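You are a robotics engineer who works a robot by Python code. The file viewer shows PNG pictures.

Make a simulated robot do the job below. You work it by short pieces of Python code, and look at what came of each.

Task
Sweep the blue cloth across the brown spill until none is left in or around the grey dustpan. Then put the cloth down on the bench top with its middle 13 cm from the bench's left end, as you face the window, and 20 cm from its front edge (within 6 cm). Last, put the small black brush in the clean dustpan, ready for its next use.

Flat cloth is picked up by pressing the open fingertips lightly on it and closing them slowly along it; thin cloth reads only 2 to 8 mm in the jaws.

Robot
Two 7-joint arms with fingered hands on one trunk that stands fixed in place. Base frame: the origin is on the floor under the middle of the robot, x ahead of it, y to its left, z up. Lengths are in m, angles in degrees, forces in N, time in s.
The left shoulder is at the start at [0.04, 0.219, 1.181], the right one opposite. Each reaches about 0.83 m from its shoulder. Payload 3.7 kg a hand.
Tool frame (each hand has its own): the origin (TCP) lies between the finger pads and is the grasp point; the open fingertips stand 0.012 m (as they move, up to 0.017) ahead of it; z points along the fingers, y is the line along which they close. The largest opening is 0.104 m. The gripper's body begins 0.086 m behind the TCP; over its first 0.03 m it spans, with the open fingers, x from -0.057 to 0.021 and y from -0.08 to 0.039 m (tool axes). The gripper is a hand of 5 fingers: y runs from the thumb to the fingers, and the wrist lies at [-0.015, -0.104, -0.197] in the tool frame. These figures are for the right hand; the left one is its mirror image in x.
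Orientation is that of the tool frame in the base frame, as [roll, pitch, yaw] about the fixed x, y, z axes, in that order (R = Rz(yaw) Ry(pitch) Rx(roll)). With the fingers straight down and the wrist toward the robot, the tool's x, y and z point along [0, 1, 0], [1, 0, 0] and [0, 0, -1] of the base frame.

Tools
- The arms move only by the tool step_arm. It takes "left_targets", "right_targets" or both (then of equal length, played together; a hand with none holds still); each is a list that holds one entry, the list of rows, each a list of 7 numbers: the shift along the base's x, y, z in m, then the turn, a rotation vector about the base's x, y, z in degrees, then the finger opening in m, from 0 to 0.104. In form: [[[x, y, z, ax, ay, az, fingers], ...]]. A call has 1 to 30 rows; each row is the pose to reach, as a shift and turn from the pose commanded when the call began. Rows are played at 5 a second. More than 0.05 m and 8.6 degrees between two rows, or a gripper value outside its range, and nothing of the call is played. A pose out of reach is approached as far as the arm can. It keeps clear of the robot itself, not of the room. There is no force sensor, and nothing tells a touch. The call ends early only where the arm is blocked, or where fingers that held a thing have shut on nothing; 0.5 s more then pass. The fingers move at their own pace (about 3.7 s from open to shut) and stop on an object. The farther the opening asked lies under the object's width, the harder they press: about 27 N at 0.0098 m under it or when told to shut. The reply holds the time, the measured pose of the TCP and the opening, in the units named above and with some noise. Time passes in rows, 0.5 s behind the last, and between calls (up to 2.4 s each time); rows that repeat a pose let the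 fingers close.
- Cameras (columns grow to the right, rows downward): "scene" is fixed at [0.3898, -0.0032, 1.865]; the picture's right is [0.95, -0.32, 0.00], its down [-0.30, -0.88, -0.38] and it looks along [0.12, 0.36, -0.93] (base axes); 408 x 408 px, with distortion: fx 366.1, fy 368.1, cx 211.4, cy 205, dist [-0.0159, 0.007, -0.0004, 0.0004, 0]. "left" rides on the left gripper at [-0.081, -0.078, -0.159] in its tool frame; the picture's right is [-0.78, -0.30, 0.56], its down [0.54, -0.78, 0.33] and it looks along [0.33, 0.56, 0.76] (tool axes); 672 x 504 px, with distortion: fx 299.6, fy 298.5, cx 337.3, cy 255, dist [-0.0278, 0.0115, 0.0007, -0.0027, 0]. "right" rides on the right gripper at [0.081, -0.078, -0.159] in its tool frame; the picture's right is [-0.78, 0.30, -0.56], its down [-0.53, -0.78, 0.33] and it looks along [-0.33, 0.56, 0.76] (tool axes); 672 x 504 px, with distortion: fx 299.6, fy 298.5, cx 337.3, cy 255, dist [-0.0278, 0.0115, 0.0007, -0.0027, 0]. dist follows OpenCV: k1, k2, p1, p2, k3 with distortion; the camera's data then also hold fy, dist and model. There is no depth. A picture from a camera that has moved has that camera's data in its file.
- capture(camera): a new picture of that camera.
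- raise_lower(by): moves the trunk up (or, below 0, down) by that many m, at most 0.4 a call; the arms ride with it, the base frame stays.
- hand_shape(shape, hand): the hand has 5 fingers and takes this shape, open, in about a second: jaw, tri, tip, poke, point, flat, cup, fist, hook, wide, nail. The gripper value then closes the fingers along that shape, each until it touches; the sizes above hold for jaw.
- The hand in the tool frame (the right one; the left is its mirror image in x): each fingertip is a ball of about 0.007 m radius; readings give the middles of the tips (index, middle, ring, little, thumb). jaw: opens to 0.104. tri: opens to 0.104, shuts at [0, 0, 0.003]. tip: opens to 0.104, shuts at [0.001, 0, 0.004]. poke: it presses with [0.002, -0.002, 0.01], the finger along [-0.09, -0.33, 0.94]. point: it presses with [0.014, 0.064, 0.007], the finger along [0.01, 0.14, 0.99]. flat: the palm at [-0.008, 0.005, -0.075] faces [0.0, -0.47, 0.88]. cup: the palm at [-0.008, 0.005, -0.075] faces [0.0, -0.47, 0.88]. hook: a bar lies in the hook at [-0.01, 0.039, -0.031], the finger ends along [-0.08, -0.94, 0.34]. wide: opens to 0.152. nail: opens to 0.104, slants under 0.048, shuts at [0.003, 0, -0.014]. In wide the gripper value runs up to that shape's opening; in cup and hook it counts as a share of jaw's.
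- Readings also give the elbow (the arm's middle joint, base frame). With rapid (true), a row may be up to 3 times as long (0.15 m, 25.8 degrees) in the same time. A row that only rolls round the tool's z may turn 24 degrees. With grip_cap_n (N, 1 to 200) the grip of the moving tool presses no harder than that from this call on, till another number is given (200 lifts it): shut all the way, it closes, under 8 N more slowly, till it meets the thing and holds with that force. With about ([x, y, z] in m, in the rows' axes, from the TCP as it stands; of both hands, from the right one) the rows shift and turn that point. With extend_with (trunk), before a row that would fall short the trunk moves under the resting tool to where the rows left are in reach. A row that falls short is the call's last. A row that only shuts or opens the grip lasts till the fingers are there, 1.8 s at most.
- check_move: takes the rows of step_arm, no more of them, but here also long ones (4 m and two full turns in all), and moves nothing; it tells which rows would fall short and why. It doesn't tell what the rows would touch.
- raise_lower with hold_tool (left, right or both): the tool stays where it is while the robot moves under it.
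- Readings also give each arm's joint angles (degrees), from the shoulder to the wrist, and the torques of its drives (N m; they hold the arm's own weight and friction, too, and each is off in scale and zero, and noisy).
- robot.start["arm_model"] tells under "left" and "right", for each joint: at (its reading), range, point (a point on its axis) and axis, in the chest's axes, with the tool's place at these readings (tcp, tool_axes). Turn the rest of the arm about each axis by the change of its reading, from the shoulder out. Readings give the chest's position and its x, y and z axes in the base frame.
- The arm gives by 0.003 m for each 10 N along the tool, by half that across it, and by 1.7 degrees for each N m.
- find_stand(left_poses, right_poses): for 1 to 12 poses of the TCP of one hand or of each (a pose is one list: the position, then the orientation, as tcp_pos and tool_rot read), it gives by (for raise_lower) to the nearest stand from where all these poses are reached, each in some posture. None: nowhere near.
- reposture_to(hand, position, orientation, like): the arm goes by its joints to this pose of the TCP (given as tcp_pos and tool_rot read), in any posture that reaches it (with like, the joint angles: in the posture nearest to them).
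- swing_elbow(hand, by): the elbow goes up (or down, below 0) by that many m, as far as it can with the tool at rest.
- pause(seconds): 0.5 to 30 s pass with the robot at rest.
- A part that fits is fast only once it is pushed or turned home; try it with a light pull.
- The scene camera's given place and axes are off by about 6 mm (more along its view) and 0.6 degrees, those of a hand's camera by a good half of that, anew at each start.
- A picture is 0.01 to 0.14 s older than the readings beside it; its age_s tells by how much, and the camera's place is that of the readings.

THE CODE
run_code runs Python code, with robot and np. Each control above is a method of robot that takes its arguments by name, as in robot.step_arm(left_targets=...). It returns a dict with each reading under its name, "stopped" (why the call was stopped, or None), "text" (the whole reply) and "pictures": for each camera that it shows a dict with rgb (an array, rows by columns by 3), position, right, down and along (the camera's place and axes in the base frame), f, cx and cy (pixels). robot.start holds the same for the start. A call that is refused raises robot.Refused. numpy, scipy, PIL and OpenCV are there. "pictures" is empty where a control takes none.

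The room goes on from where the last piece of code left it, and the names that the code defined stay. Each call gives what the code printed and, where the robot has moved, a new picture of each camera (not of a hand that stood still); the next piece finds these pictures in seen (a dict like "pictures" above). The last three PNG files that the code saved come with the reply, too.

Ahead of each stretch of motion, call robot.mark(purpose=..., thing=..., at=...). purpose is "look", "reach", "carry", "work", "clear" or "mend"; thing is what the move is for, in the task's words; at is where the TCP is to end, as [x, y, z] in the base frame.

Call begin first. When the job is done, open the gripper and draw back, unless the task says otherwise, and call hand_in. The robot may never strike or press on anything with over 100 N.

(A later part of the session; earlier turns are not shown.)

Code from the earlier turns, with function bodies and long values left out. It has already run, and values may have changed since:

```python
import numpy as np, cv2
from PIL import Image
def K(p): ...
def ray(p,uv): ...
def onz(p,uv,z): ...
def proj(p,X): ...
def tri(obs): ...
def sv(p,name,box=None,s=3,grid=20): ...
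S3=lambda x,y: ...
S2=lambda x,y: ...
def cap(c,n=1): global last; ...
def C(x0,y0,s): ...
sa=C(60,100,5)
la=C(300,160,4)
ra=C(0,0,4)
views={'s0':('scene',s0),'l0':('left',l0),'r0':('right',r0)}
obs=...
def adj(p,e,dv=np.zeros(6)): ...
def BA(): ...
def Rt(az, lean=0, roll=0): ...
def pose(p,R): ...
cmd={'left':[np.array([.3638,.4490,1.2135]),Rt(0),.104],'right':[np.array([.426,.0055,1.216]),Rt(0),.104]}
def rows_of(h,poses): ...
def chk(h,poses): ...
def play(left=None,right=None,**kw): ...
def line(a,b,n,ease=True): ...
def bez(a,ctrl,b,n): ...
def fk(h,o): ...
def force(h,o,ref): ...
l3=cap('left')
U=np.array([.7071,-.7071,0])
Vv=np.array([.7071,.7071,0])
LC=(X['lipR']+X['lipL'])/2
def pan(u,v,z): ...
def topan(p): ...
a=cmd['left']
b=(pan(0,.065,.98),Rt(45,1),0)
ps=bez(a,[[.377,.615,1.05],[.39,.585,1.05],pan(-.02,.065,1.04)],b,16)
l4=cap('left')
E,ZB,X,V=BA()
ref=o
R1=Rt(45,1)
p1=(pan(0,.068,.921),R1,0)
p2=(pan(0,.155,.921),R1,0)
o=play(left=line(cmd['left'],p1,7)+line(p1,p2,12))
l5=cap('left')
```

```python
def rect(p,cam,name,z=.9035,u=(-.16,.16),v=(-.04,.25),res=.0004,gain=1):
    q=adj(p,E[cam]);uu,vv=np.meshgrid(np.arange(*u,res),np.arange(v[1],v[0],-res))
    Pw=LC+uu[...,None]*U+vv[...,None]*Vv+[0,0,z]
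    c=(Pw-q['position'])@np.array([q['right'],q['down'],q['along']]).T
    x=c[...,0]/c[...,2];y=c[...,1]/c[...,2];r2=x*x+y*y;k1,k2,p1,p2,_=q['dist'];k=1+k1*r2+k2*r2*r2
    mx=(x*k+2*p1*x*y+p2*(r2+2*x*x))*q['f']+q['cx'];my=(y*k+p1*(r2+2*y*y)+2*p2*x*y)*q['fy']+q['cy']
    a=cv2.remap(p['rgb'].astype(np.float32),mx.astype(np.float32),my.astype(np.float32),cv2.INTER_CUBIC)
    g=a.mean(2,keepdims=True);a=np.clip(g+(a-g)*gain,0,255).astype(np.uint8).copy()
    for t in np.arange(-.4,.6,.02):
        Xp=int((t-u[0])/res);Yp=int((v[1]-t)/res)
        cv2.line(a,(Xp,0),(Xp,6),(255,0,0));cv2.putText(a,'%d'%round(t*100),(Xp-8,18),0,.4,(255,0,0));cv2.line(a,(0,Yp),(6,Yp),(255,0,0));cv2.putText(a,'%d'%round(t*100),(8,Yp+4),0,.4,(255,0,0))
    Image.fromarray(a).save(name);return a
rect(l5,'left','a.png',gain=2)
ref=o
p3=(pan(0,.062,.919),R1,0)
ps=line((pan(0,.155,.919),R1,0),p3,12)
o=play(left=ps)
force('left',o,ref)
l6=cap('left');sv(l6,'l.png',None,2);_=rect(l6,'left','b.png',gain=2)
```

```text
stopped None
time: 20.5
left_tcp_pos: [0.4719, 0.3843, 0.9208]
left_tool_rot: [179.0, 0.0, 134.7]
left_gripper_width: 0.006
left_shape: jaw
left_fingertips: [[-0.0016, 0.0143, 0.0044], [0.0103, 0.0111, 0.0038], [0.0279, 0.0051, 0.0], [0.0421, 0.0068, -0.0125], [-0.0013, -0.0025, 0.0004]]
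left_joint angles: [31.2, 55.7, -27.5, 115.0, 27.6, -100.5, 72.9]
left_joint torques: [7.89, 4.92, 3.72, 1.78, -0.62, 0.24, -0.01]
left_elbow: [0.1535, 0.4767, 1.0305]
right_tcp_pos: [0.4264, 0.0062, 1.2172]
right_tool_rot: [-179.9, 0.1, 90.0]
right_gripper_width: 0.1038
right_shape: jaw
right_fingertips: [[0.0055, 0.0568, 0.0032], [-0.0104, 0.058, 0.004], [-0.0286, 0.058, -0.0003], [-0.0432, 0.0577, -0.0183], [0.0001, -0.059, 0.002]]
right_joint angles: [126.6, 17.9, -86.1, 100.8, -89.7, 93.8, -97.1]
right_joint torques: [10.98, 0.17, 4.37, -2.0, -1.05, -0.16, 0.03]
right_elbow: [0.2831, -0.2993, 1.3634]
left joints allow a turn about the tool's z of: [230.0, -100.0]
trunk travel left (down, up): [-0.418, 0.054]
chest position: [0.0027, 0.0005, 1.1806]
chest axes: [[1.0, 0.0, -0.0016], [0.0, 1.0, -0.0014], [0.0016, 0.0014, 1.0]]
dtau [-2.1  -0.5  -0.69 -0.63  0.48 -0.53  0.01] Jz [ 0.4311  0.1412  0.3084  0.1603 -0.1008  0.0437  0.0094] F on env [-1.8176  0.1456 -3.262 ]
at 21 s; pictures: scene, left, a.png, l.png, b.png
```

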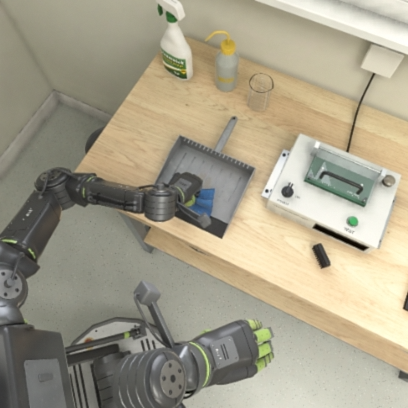

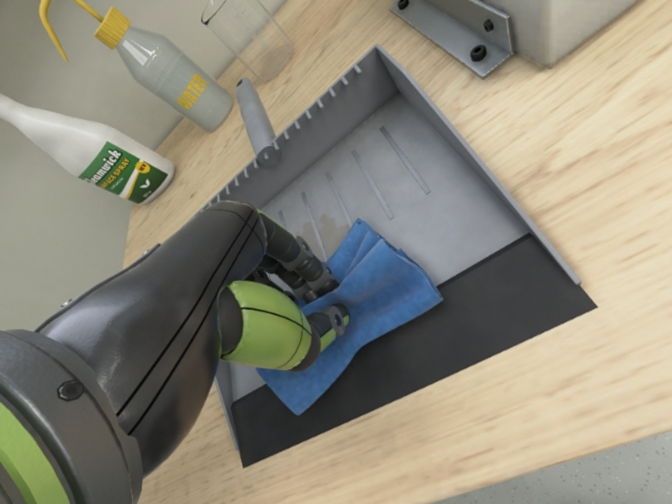

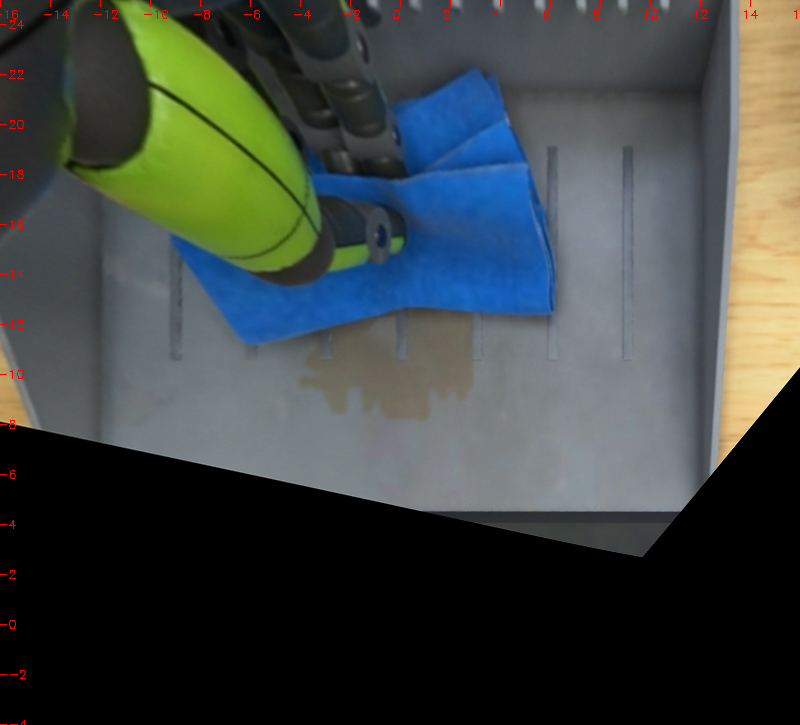

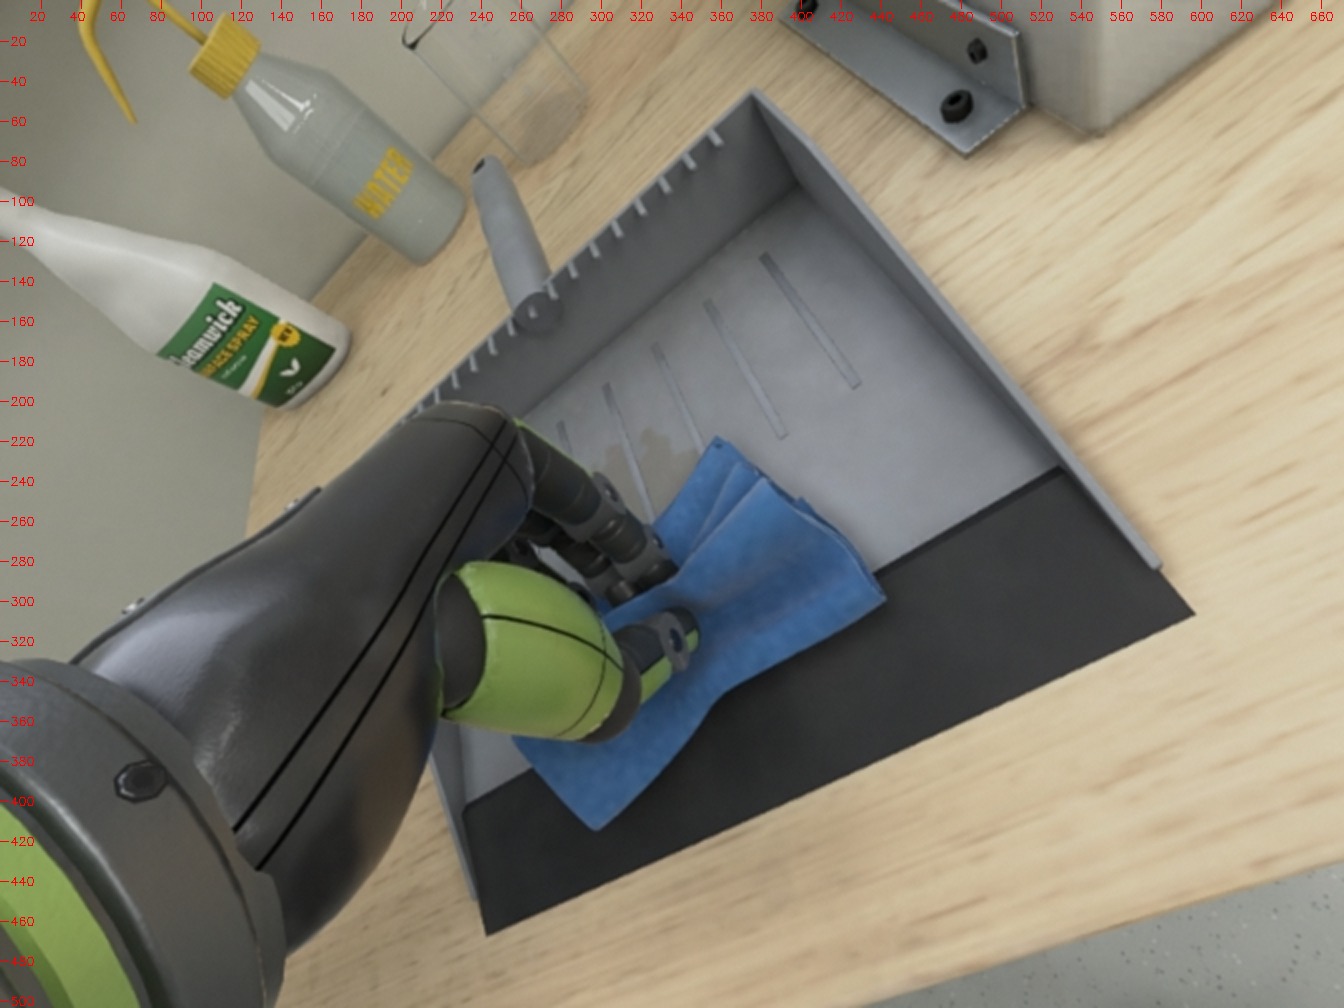

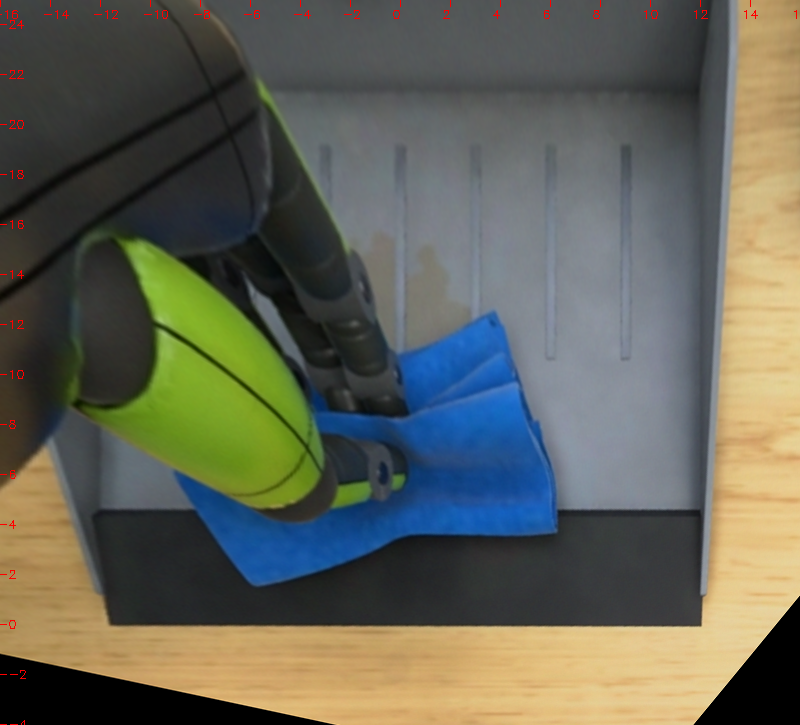

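```python
zw=.918
w=[cmd['left'],(pan(.012,.158,zw),R1,0),(pan(-.002,.074,zw),R1,0),(pan(-.005,.158,zw),R1,0)]
ps=line(w[0],w[1],10)+line(w[1],w[2],10)+line(w[2],w[3],10)
o=play(left=ps)
force('left',o,ref)
l7=cap('left',3);sv(l7,'l.png',None,2);_=rect(l7,'left','b.png',gain=3)
```

```text
stopped None
time: 27.0
left_tcp_pos: [0.5369, 0.4565, 0.92]
left_tool_rot: [179.1, 0.0, 134.8]
left_gripper_width: 0.006
left_shape: jaw
left_fingertips: [[-0.0016, 0.0135, 0.0042], [0.0103, 0.0111, 0.0038], [0.0279, 0.0051, 0.0], [0.0421, 0.0068, -0.0125], [-0.0013, -0.0025, 0.0004]]
left_joint angles: [38.6, 53.7, -27.4, 93.7, 28.4, -88.7, 59.8]
left_joint torques: [9.33, 5.49, 4.17, 2.07, -0.99, 0.68, -0.03]
left_elbow: [0.1765, 0.4676, 1.041]
right_tcp_pos: [0.4265, 0.0061, 1.2172]
right_tool_rot: [-179.9, 0.1, 90.0]
right_gripper_width: 0.1038
right_shape: jaw
right_fingertips: [[0.0055, 0.0568, 0.0032], [-0.0104, 0.058, 0.004], [-0.0286, 0.058, -0.0003], [-0.0432, 0.0577, -0.0183], [0.0001, -0.059, 0.002]]
right_joint angles: [126.5, 18.0, -86.1, 101.0, -89.8, 93.7, -97.0]
right_joint torques: [10.92, 1.02, 4.38, -2.09, -1.06, -0.11, 0.03]
right_elbow: [0.2879, -0.2987, 1.3633]
left joints allow a turn about the tool's z of: [130.0, -110.0]
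trunk travel left (down, up): [-0.418, 0.054]
chest position: [0.0017, 0.0017, 1.1809]
chest axes: [[1.0, 0.0, -0.0018], [0.0, 1.0, -0.0014], [0.0018, 0.0014, 1.0]]
dtau [-0.66  0.07 -0.24 -0.34  0.11 -0.09 -0.01] Jz [ 0.4954  0.1858  0.312   0.1873 -0.0878  0.0649  0.0093] F on env [-0.1243  0.2255 -1.154 ]
left pos sd [0. 0. 0.]
at 27 s; pictures: scene, left, l.png, b.png
```

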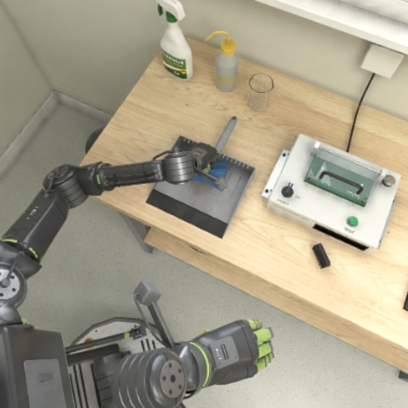

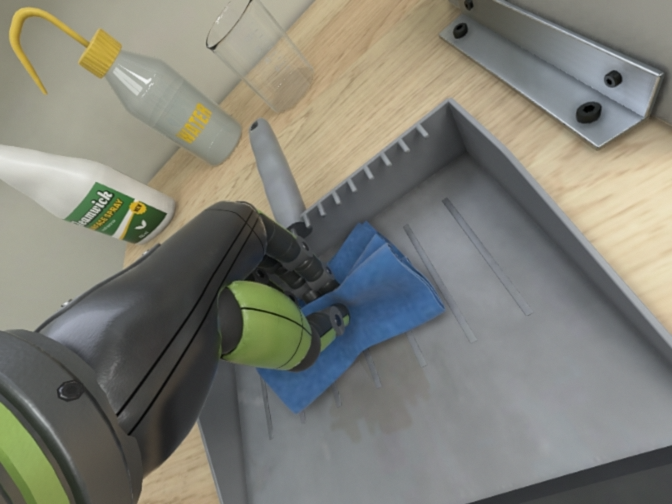

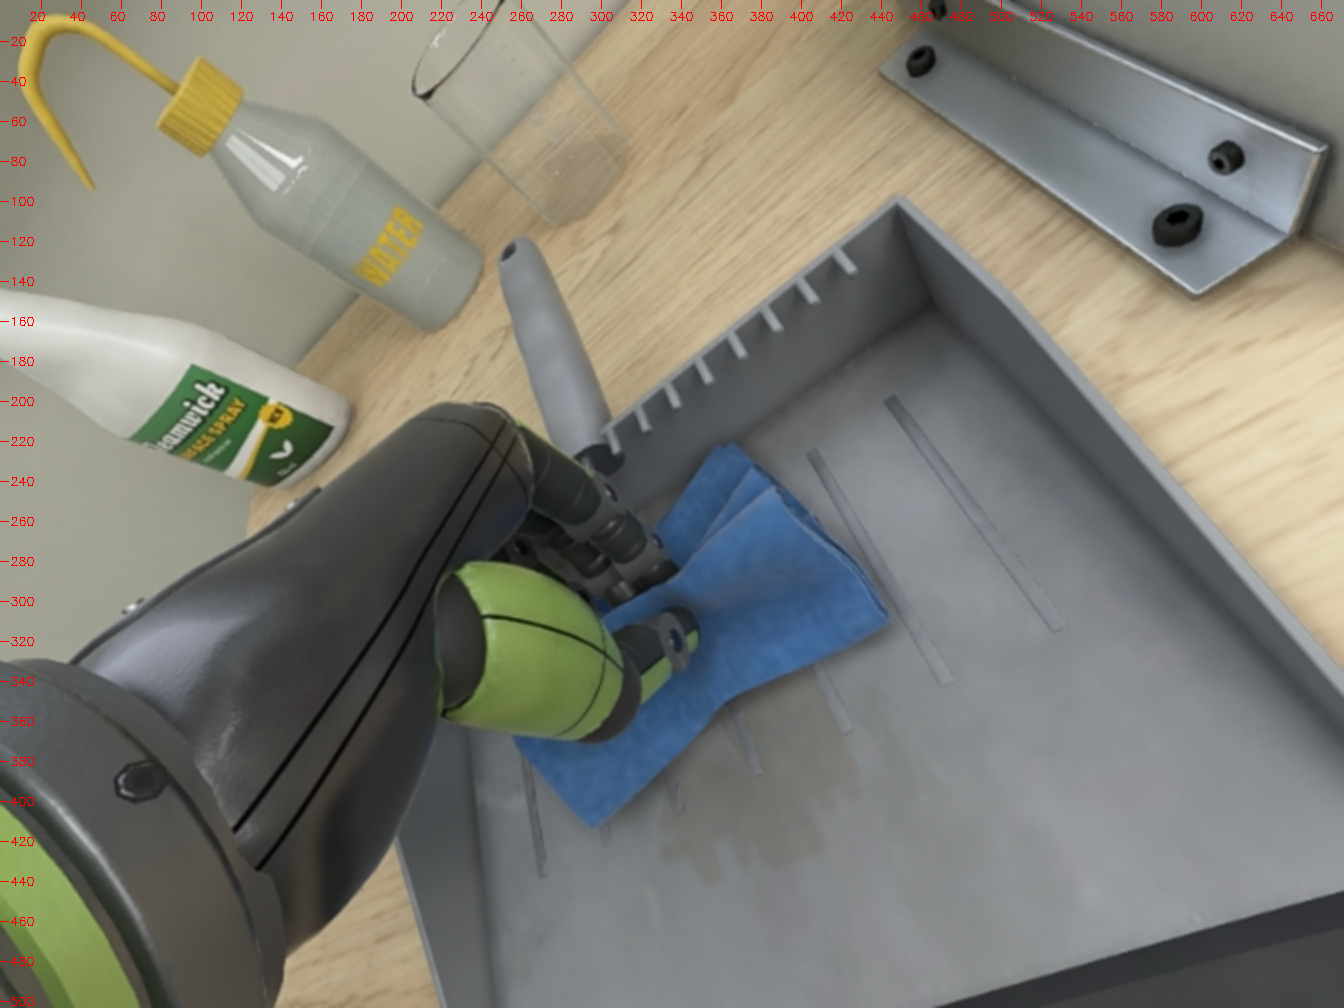

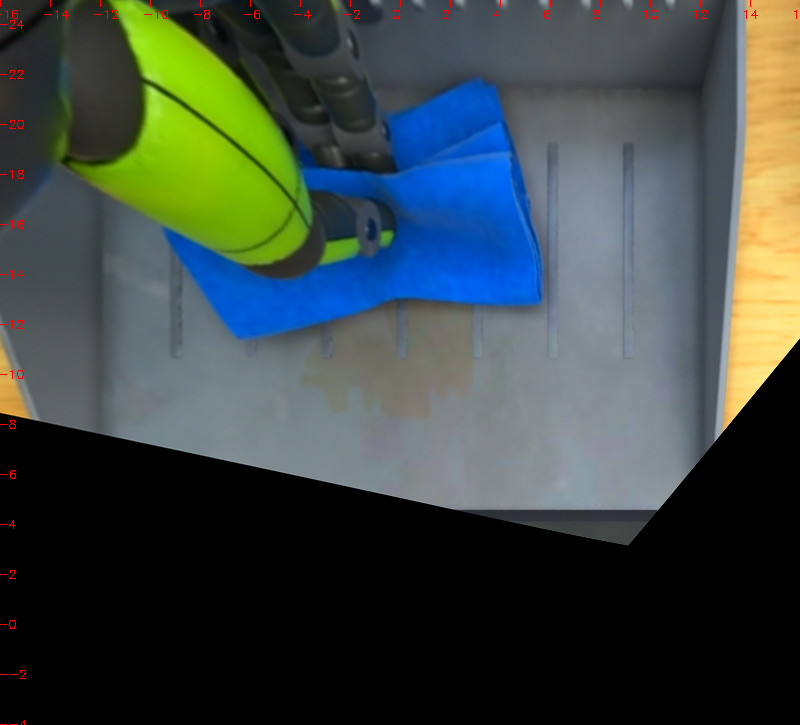

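```python
def ana(p,name):
    a=rect(p,'left','tmp.png',u=(-.1,.1),v=(.03,.21),res=.0003).astype(float)
    def m(u0,u1,v0,v1): return a[int((.21-v1)/.0003):int((.21-v0)/.0003),int((u0+.1)/.0003):int((u1+.1)/.0003)].mean((0,1))
    print(name,'in',m(-.02,.01,.092,.103),'L',m(-.03,-.022,.092,.102),'R',m(.016,.026,.098,.11),'out',m(-.02,.01,.068,.078),m(.035,.05,.09,.103))
    b=cv2.GaussianBlur(a,(0,0),3);return np.clip(128+(b[...,0]-b[...,2])*8,0,255).astype(np.uint8)
Image.fromarray(np.hstack([ana(l5,'l5'),ana(l6,'l6'),ana(l7,'l7')])).save('a.png')
import os;os.remove('tmp.png')
```

```text
l5 in [105.0203 103.2565  97.6759] L [105.5073 104.7026  98.5365] R [107.1574 104.889   98.2669] out [124.2148 126.1955 128.8639] [124.3118 126.8777 127.7182]
l6 in [52.9035 63.903  76.6438] L [42.9484 44.3086 43.8597] R [ 59.2882  94.2507 136.6162] out [45.4364 59.5758 76.9527] [ 77.785  105.4909 141.5182]
l7 in [114.2489 114.2846 111.1257] L [114.9495 116.3591 113.0404] R [118.325  117.6949 113.9963] out [129.4155 131.3942 134.0358] [130.3795 133.0568 134.0745]
at 27 s; pictures: none, as the robot has not moved
```

```python
zw=.915
ps=line((pan(-.005,.158,zw),R1,0),(pan(0,.105,zw),R1,0),7)
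o=play(left=ps)
force('left',o,ref)
l8=cap('left',2);_=rect(l8,'left','b.png',gain=3)
```

```text
stopped None
time: 28.7
left_tcp_pos: [0.5046, 0.4177, 0.9191]
left_tool_rot: [178.6, 0.3, 134.7]
left_gripper_width: 0.0065
left_shape: jaw
left_fingertips: [[-0.0017, 0.0142, 0.0032], [0.0103, 0.0111, 0.0038], [0.0279, 0.0051, 0.0], [0.0421, 0.0068, -0.0125], [-0.0013, -0.0025, 0.0004]]
left_joint angles: [33.5, 54.7, -26.7, 105.6, 27.2, -94.6, 66.9]
left_joint torques: [6.12, 5.25, 2.75, 1.7, 0.29, -0.21, -0.02]
left_elbow: [0.1616, 0.4711, 1.0334]
right_tcp_pos: [0.4263, 0.006, 1.2173]
right_tool_rot: [-179.9, 0.1, 90.0]
right_gripper_width: 0.1038
right_shape: jaw
right_fingertips: [[0.0055, 0.0568, 0.0032], [-0.0104, 0.058, 0.004], [-0.0286, 0.058, -0.0003], [-0.0432, 0.0577, -0.0183], [0.0001, -0.059, 0.002]]
right_joint angles: [126.4, 17.9, -86.2, 100.9, -89.8, 93.7, -97.0]
right_joint torques: [10.74, 0.12, 3.96, -2.08, -0.99, -0.07, 0.05]
right_elbow: [0.2879, -0.2987, 1.3633]
left joints allow a turn about the tool's z of: [210.0, -120.0]
trunk travel left (down, up): [-0.418, 0.054]
chest position: [0.0019, 0.0014, 1.1819]
chest axes: [[1.0, 0.0, -0.0014], [0.0, 1.0, -0.0011], [0.0014, 0.0011, 1.0]]
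dtau [-3.87 -0.17 -1.66 -0.71  1.39 -0.98  0.  ] Jz [ 0.4628  0.1649  0.315   0.1746 -0.0971  0.0547  0.0095] F on env [-5.1913 -1.6097 -4.7743]
left pos sd [0. 0. 0.]
at 29 s; pictures: scene, left, b.png
```

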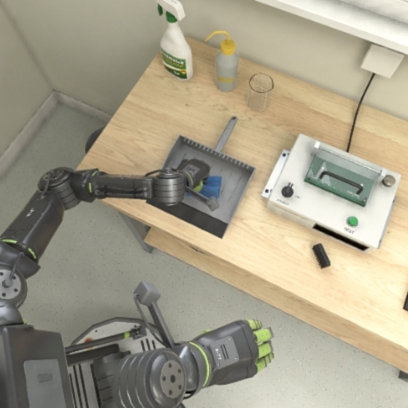

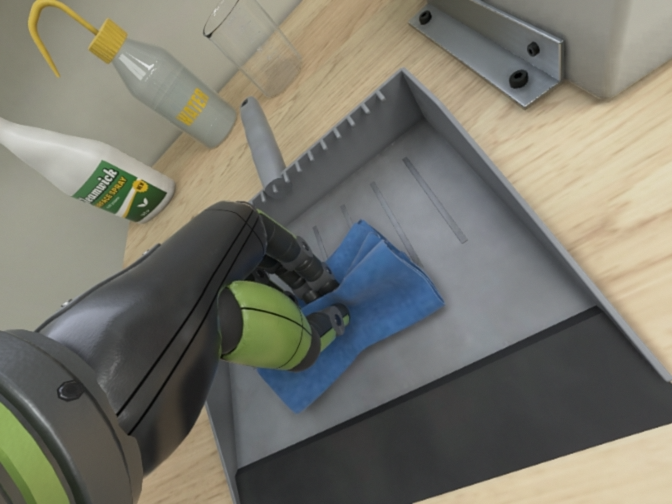

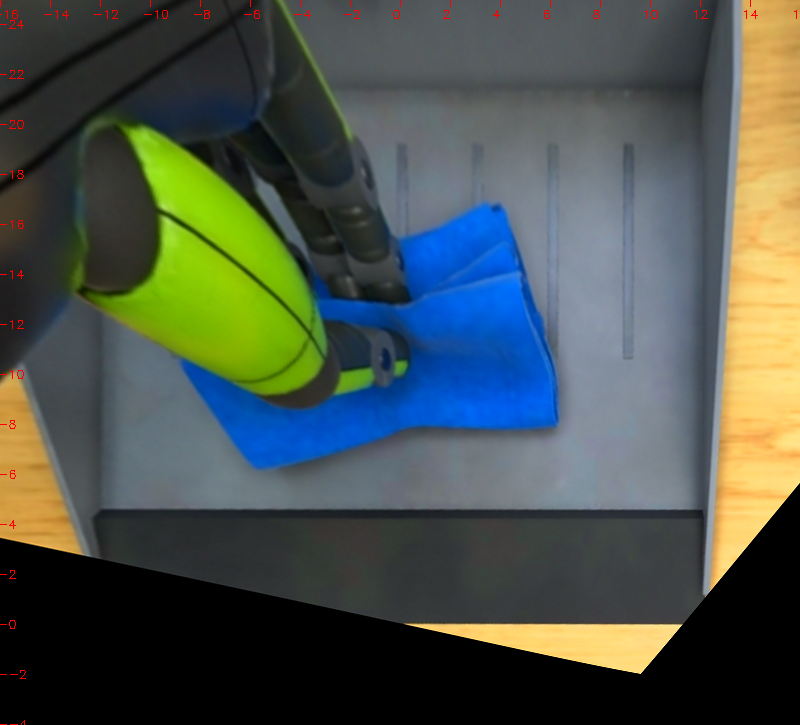

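```python
w=[cmd['left'],(pan(.004,.07,zw),R1,0),(pan(.012,.158,zw),R1,0)]
o=play(left=line(w[0],w[1],5)+line(w[1],w[2],11))
force('left',o,ref)
l9=cap('left',3);_=rect(l9,'left','b.png',gain=3)
im=np.hstack([ana(l7,'l7'),ana(l9,'l9')]);os.remove('tmp.png');Image.fromarray(im).save('c.png')
```

```text
stopped None
time: 32.2
left_tcp_pos: [0.55, 0.4456, 0.9196]
left_tool_rot: [179.0, 0.1, 134.7]
left_gripper_width: 0.0065
left_shape: jaw
left_fingertips: [[-0.0025, 0.0132, 0.003], [0.0103, 0.0111, 0.0038], [0.0279, 0.0051, 0.0], [0.0421, 0.0068, -0.0125], [-0.0013, -0.0025, 0.0004]]
left_joint angles: [41.0, 51.1, -29.0, 91.8, 26.8, -89.3, 59.8]
left_joint torques: [8.15, 5.64, 3.81, 2.06, -0.76, 0.42, 0.02]
left_elbow: [0.1909, 0.4619, 1.0335]
right_tcp_pos: [0.4265, 0.0061, 1.2172]
right_tool_rot: [-179.9, 0.1, 90.0]
right_gripper_width: 0.1038
right_shape: jaw
right_fingertips: [[0.0055, 0.0568, 0.0032], [-0.0104, 0.058, 0.004], [-0.0286, 0.058, -0.0003], [-0.0432, 0.0577, -0.0183], [0.0001, -0.059, 0.002]]
right_joint angles: [126.5, 17.9, -86.1, 100.8, -89.8, 93.8, -97.1]
right_joint torques: [10.96, 0.84, 4.19, -2.05, -1.07, -0.15, -0.05]
right_elbow: [0.2864, -0.2949, 1.3657]
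left joints allow a turn about the tool's z of: [130.0, -100.0]
trunk travel left (down, up): [-0.418, 0.054]
chest position: [0.0011, 0.0011, 1.18]
chest axes: [[1.0, 0.0, -0.0017], [0.0, 1.0, -0.0012], [0.0017, 0.0012, 1.0]]
dtau [-1.84  0.22 -0.6  -0.35  0.34 -0.35  0.04] Jz [ 0.5078  0.171   0.3024  0.1952 -0.0879  0.0654  0.0094] F on env [-1.3071  0.0159 -2.3411]
left pos sd [0. 0. 0.]
l7 in [114.2489 114.2846 111.1257] L [114.9495 116.3591 113.0404] R [118.325  117.6949 113.9963] out [129.4155 131.3942 134.0358] [130.3795 133.0568 134.0745]
l9 in [115.833  116.6497 115.2373] L [118.9001 121.2189 119.7733] R [116.189  116.7456 115.0772] out [130.4791 132.4736 135.1221] [126.7045 129.1923 129.6923]
at 32 s; pictures: scene, left, b.png, c.png
```

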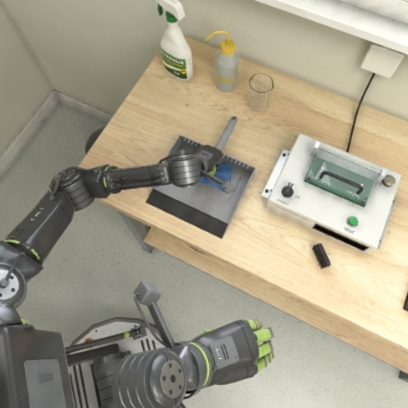

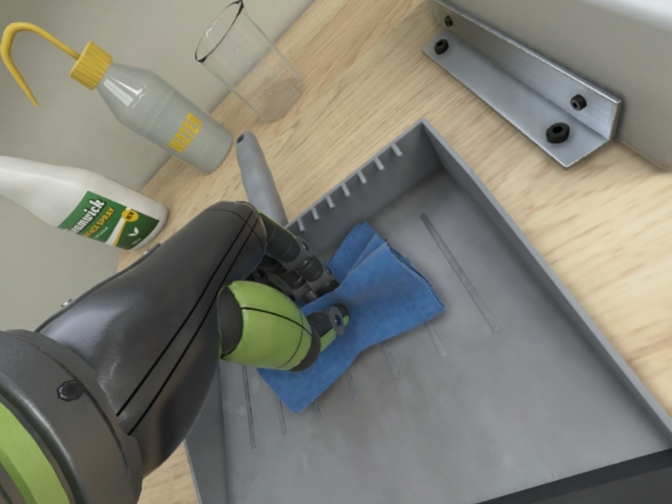

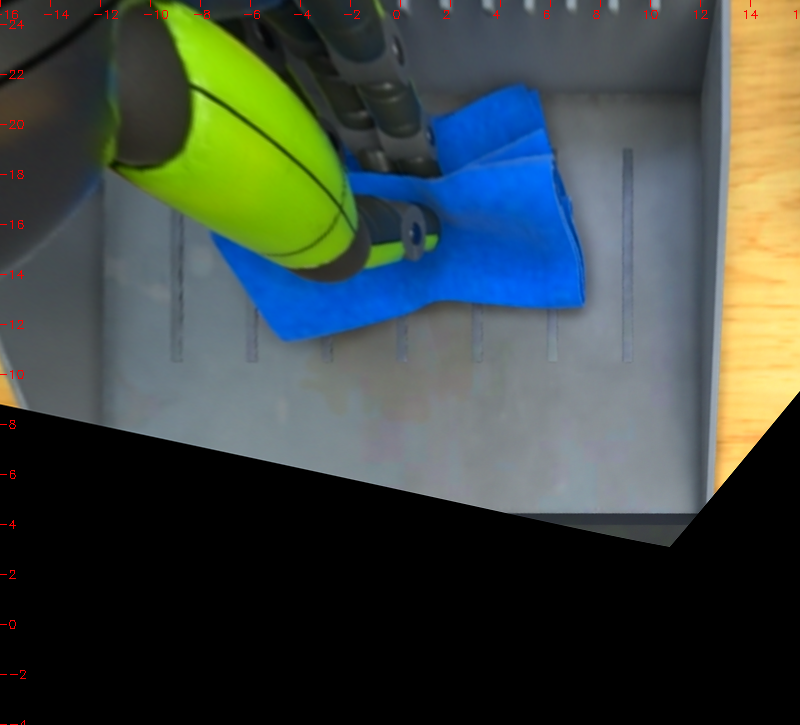

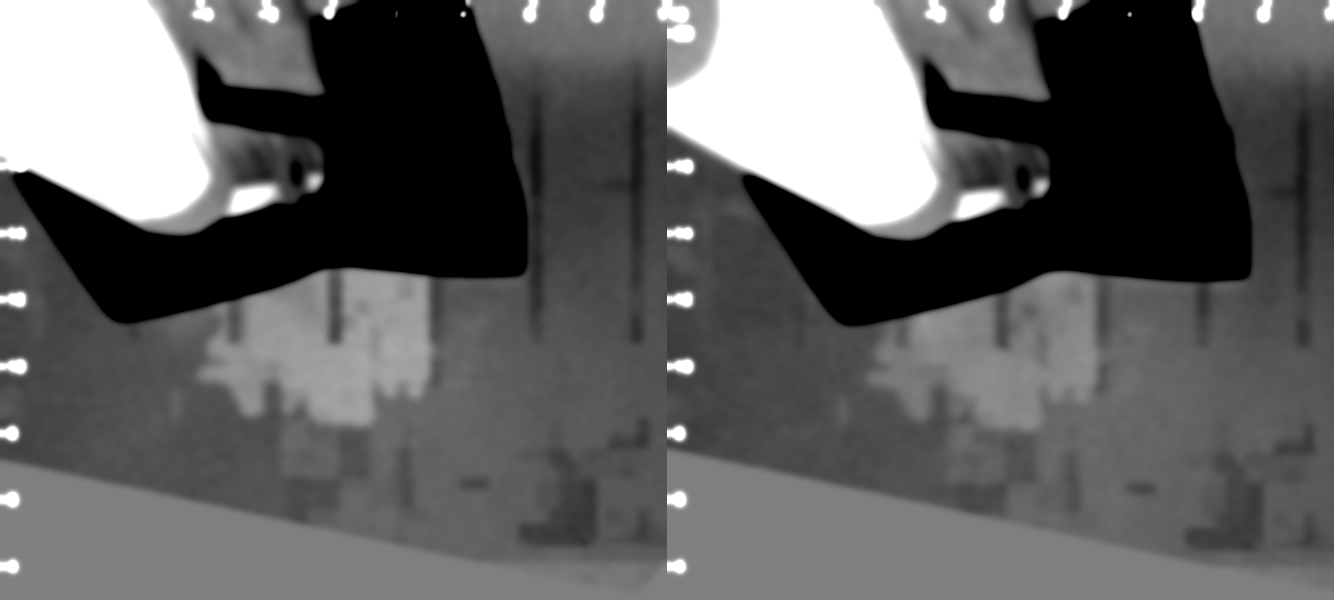

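```python
o=robot.pause(seconds=3);print(o['time'])
l10=cap('left',3)
im=np.hstack([ana(l9,'l9'),ana(l10,'l10')]);os.remove('tmp.png');Image.fromarray(im).save('d.png')
```

```text
35.3
left pos sd [0. 0. 0.]
l9 in [115.833  116.6497 115.2373] L [118.9001 121.2189 119.7733] R [116.189  116.7456 115.0772] out [130.4791 132.4736 135.1221] [126.7045 129.1923 129.6923]
l10 in [113.4586 114.6022 114.3768] L [116.4804 119.3423 118.8878] R [113.7779 114.8699 114.2125] out [126.9009 128.8536 131.3967] [123.1891 125.6827 126.1432]
at 35 s; pictures: scene, d.png
```

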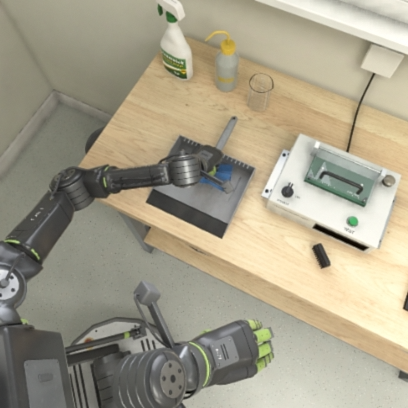

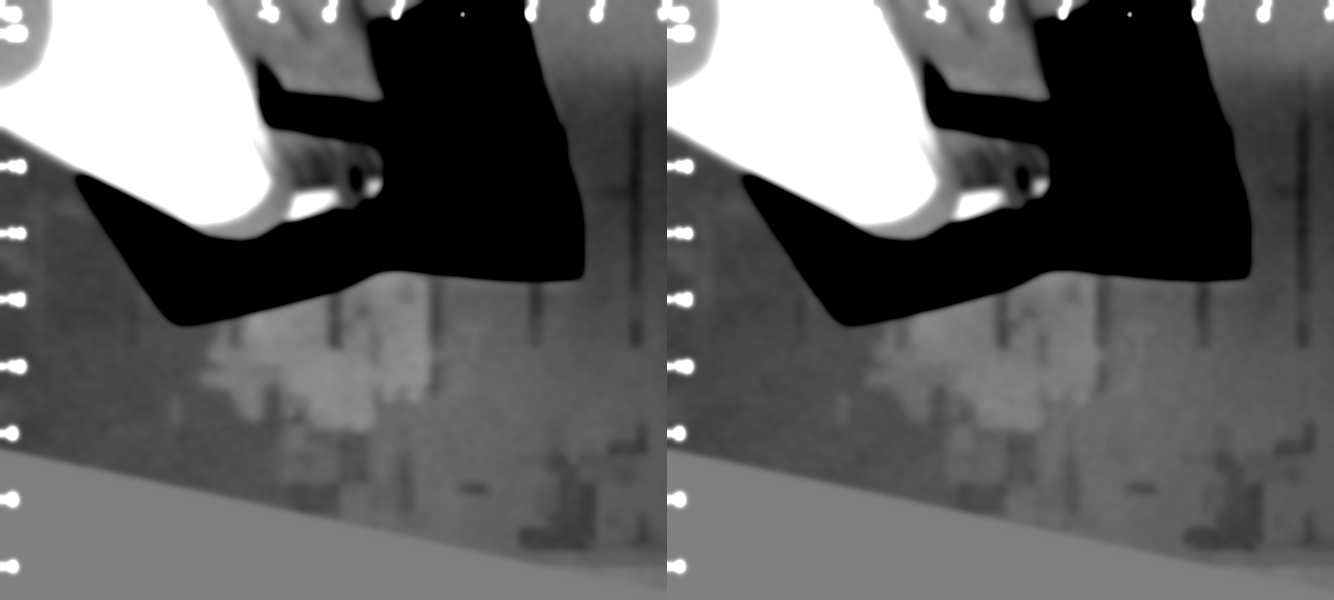

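```python
sc=V['s0'];FL=onz(sc,S3(203,547),ZB);F2=onz(sc,S3(1220,1042),ZB);L1=onz(sc,S3(470,168),ZB)
print(topan(FL),topan(F2),topan(L1),[topan(onz(V['l0'],uv,ZB)) for uv in [S2(1207,0),S2(1103,450),S2(972,1000),S2(760,1005),S2(445,738)]])
TG=FL+.13*U+.20*Vv;print(TG,topan(TG))
tg=topan(TG)
robot.mark(purpose='carry',thing='blue cloth',at=pan(tg[0]+.008,tg[1],.92).tolist())
a=cmd['left'];b=(pan(-.11,.15,1.04),Rt(45,1),0)
o=play(left=bez(a,[pan(.012,.145,1.01),pan(0,.145,1.04)],b,10))
l11=cap('left',3);sv(l11,'l.png',None,2);_=rect(l11,'left','b.png',gain=3)
```

```text
[-0.3537 -0.047   0.9015] [ 0.6504 -0.0473  0.9015] [-0.3541  0.4773  0.9015] [array([ 0.4922, -0.0503,  0.9015]), array([ 0.0891, -0.0504,  0.9015]), array([-0.2758, -0.0516,  0.9015]), array([-0.3566,  0.0696,  0.9015]), array([-0.3422,  0.5051,  0.9015])]
[0.3781 0.6095 0.9015] [-0.2237  0.153   0.9015]
stopped None
time: 37.9
left_tcp_pos: [0.4576, 0.5252, 1.0417]
left_tool_rot: [179.0, 0.0, 134.8]
left_gripper_width: 0.0059
left_shape: jaw
left_fingertips: [[-0.0025, 0.0132, 0.003], [0.0103, 0.0111, 0.0038], [0.0279, 0.0051, 0.0], [0.0421, 0.0068, -0.0125], [-0.0013, -0.0025, 0.0004]]
left_joint angles: [34.5, 73.6, -12.1, 103.7, 47.9, -95.1, 53.9]
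left_joint torques: [6.88, 7.88, 5.37, 1.2, -0.83, 0.92, 0.05]
left_elbow: [0.1082, 0.5241, 1.1163]
right_tcp_pos: [0.4279, 0.0058, 1.2159]
right_tool_rot: [-179.9, 0.1, 90.0]
right_gripper_width: 0.1038
right_shape: jaw
right_fingertips: [[0.0055, 0.0568, 0.0032], [-0.0104, 0.058, 0.004], [-0.0286, 0.058, -0.0003], [-0.0432, 0.0577, -0.0183], [0.0001, -0.059, 0.002]]
right_joint angles: [126.5, 18.1, -86.1, 100.9, -89.8, 93.7, -97.2]
right_joint torques: [11.26, 1.08, 4.48, -1.77, -1.01, -0.11, 0.09]
right_elbow: [0.2887, -0.3002, 1.3644]
left joints allow a turn about the tool's z of: [120.0, -30.0]
trunk travel left (down, up): [-0.418, 0.054]
chest position: [0.0021, 0.0009, 1.1805]
chest axes: [[1.0, 0.0, -0.002], [0.0, 1.0, -0.0019], [0.002, 0.0019, 1.0]]
left pos sd [0.0002 0.     0.0001]
at 38 s; pictures: scene, left, l.png, b.png
```

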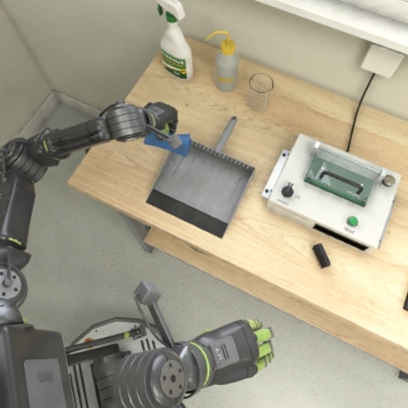

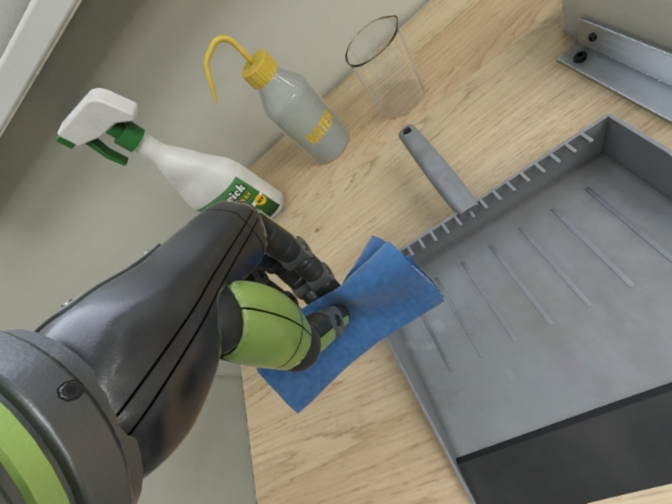

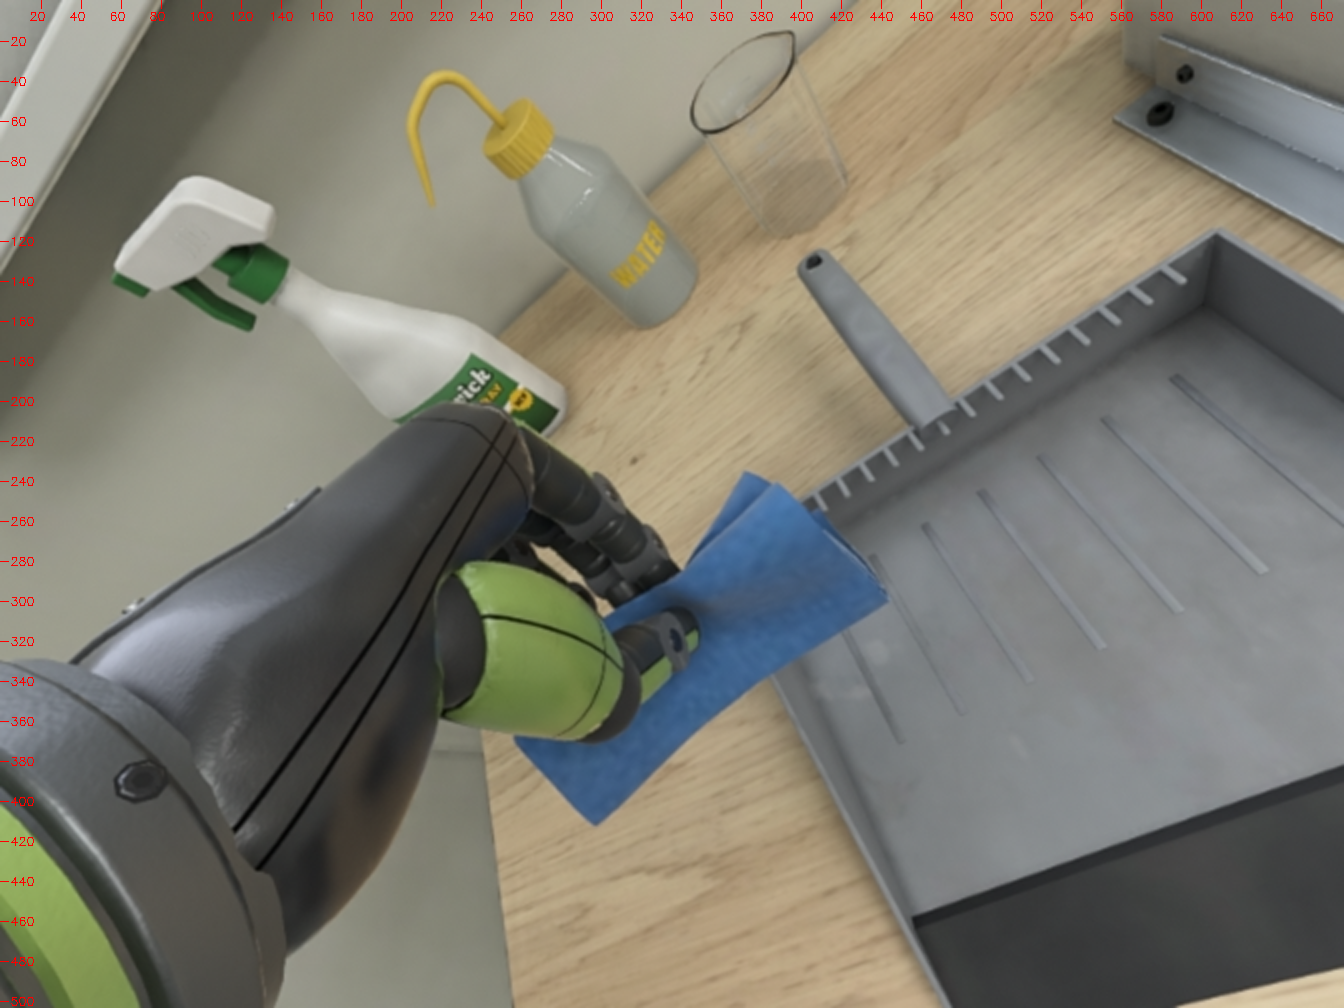

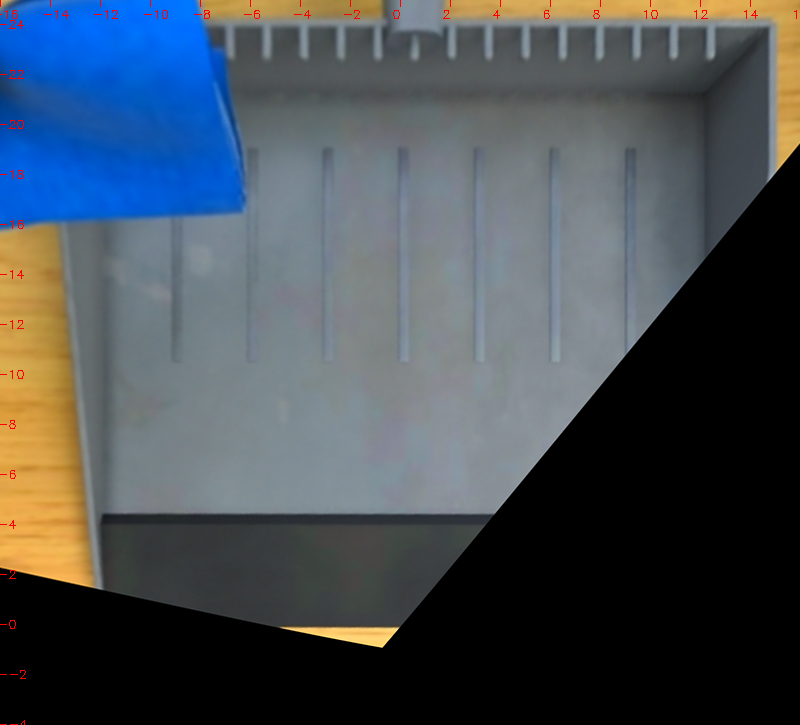

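```python
a=cmd['left'];b=(pan(-.217,.149,.917),Rt(45,1),0)
o=play(left=bez(a,[pan(-.21,.15,1.04),pan(-.217,.149,1.0)],b,12))
robot.mark(purpose='clear',thing='blue cloth',at=pan(-.217,.149,1.0).tolist())
ps=[(b[0],b[1],g) for g in np.linspace(.012,.05,8)]
ps+=line(ps[-1],(pan(-.217,.149,1.0),b[1],.05),6)
o=play(left=ps)
l12=cap('left',1);sv(l12,'l.png',None,2)
```

```text
stopped None
time: 41.1
left_tcp_pos: [0.3786, 0.6006, 0.9184]
left_tool_rot: [178.9, -0.1, 134.8]
left_gripper_width: 0.0059
left_shape: jaw
left_fingertips: [[-0.0025, 0.0132, 0.003], [0.0103, 0.0111, 0.0038], [0.0279, 0.0051, 0.0], [0.0421, 0.0068, -0.0125], [-0.0013, -0.0025, 0.0004]]
left_joint angles: [-12.8, 56.2, 33.0, 104.1, 36.7, -81.6, 36.1]
left_joint torques: [3.91, 8.54, 3.83, 2.07, -0.64, 0.6, 0.02]
left_elbow: [0.0173, 0.4882, 1.0127]
right_tcp_pos: [0.4263, 0.0065, 1.2161]
right_tool_rot: [-179.9, 0.1, 90.0]
right_gripper_width: 0.1038
right_shape: jaw
right_fingertips: [[0.0055, 0.0568, 0.0032], [-0.0104, 0.058, 0.004], [-0.0286, 0.058, -0.0003], [-0.0432, 0.0577, -0.0183], [0.0001, -0.059, 0.002]]
right_joint angles: [126.5, 18.1, -86.1, 100.8, -89.8, 93.7, -97.3]
right_joint torques: [10.79, 0.12, 4.16, -2.35, -1.09, -0.17, 0.05]
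right_elbow: [0.2887, -0.3002, 1.3644]
left joints allow a turn about the tool's z of: [140.0, -150.0]
trunk travel left (down, up): [-0.418, 0.054]
chest position: [0.0016, 0.0023, 1.1786]
chest axes: [[1.0, -0.0001, -0.001], [0.0001, 1.0, -0.0018], [0.001, 0.0018, 1.0]]
stopped None
time: 45.9
left_tcp_pos: [0.3794, 0.6007, 1.0009]
left_tool_rot: [178.9, 0.0, 134.9]
left_gripper_width: 0.0492
left_shape: jaw
left_fingertips: [[-0.0062, 0.0316, 0.0039], [0.0112, 0.0323, 0.0037], [0.0274, 0.0323, 0.0002], [0.0439, 0.0343, -0.0119], [0.0001, -0.033, 0.0027]]
left_joint angles: [-7.5, 64.0, 36.6, 105.2, 43.5, -92.0, 36.0]
left_joint torques: [4.94, 9.97, 4.42, 1.87, -0.61, 1.0, -0.01]
left_elbow: [0.0383, 0.5085, 1.0508]
right_tcp_pos: [0.4265, 0.0069, 1.216]
right_tool_rot: [-179.9, 0.1, 90.0]
right_gripper_width: 0.1038
right_shape: jaw
right_fingertips: [[0.0055, 0.0568, 0.0032], [-0.0104, 0.058, 0.004], [-0.0286, 0.058, -0.0003], [-0.0432, 0.0577, -0.0183], [0.0001, -0.059, 0.002]]
right_joint angles: [126.5, 18.1, -86.1, 100.8, -89.8, 93.7, -97.3]
right_joint torques: [11.09, 0.85, 4.4, -1.97, -1.07, -0.13, 0.01]
right_elbow: [0.2887, -0.3002, 1.3644]
left joints allow a turn about the tool's z of: [90.0, -50.0]
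trunk travel left (down, up): [-0.418, 0.054]
chest position: [0.0018, 0.0027, 1.1785]
chest axes: [[1.0, 0.0, -0.0012], [0.0, 1.0, -0.0021], [0.0012, 0.0021, 1.0]]
at 46 s; pictures: scene, left, l.png
```

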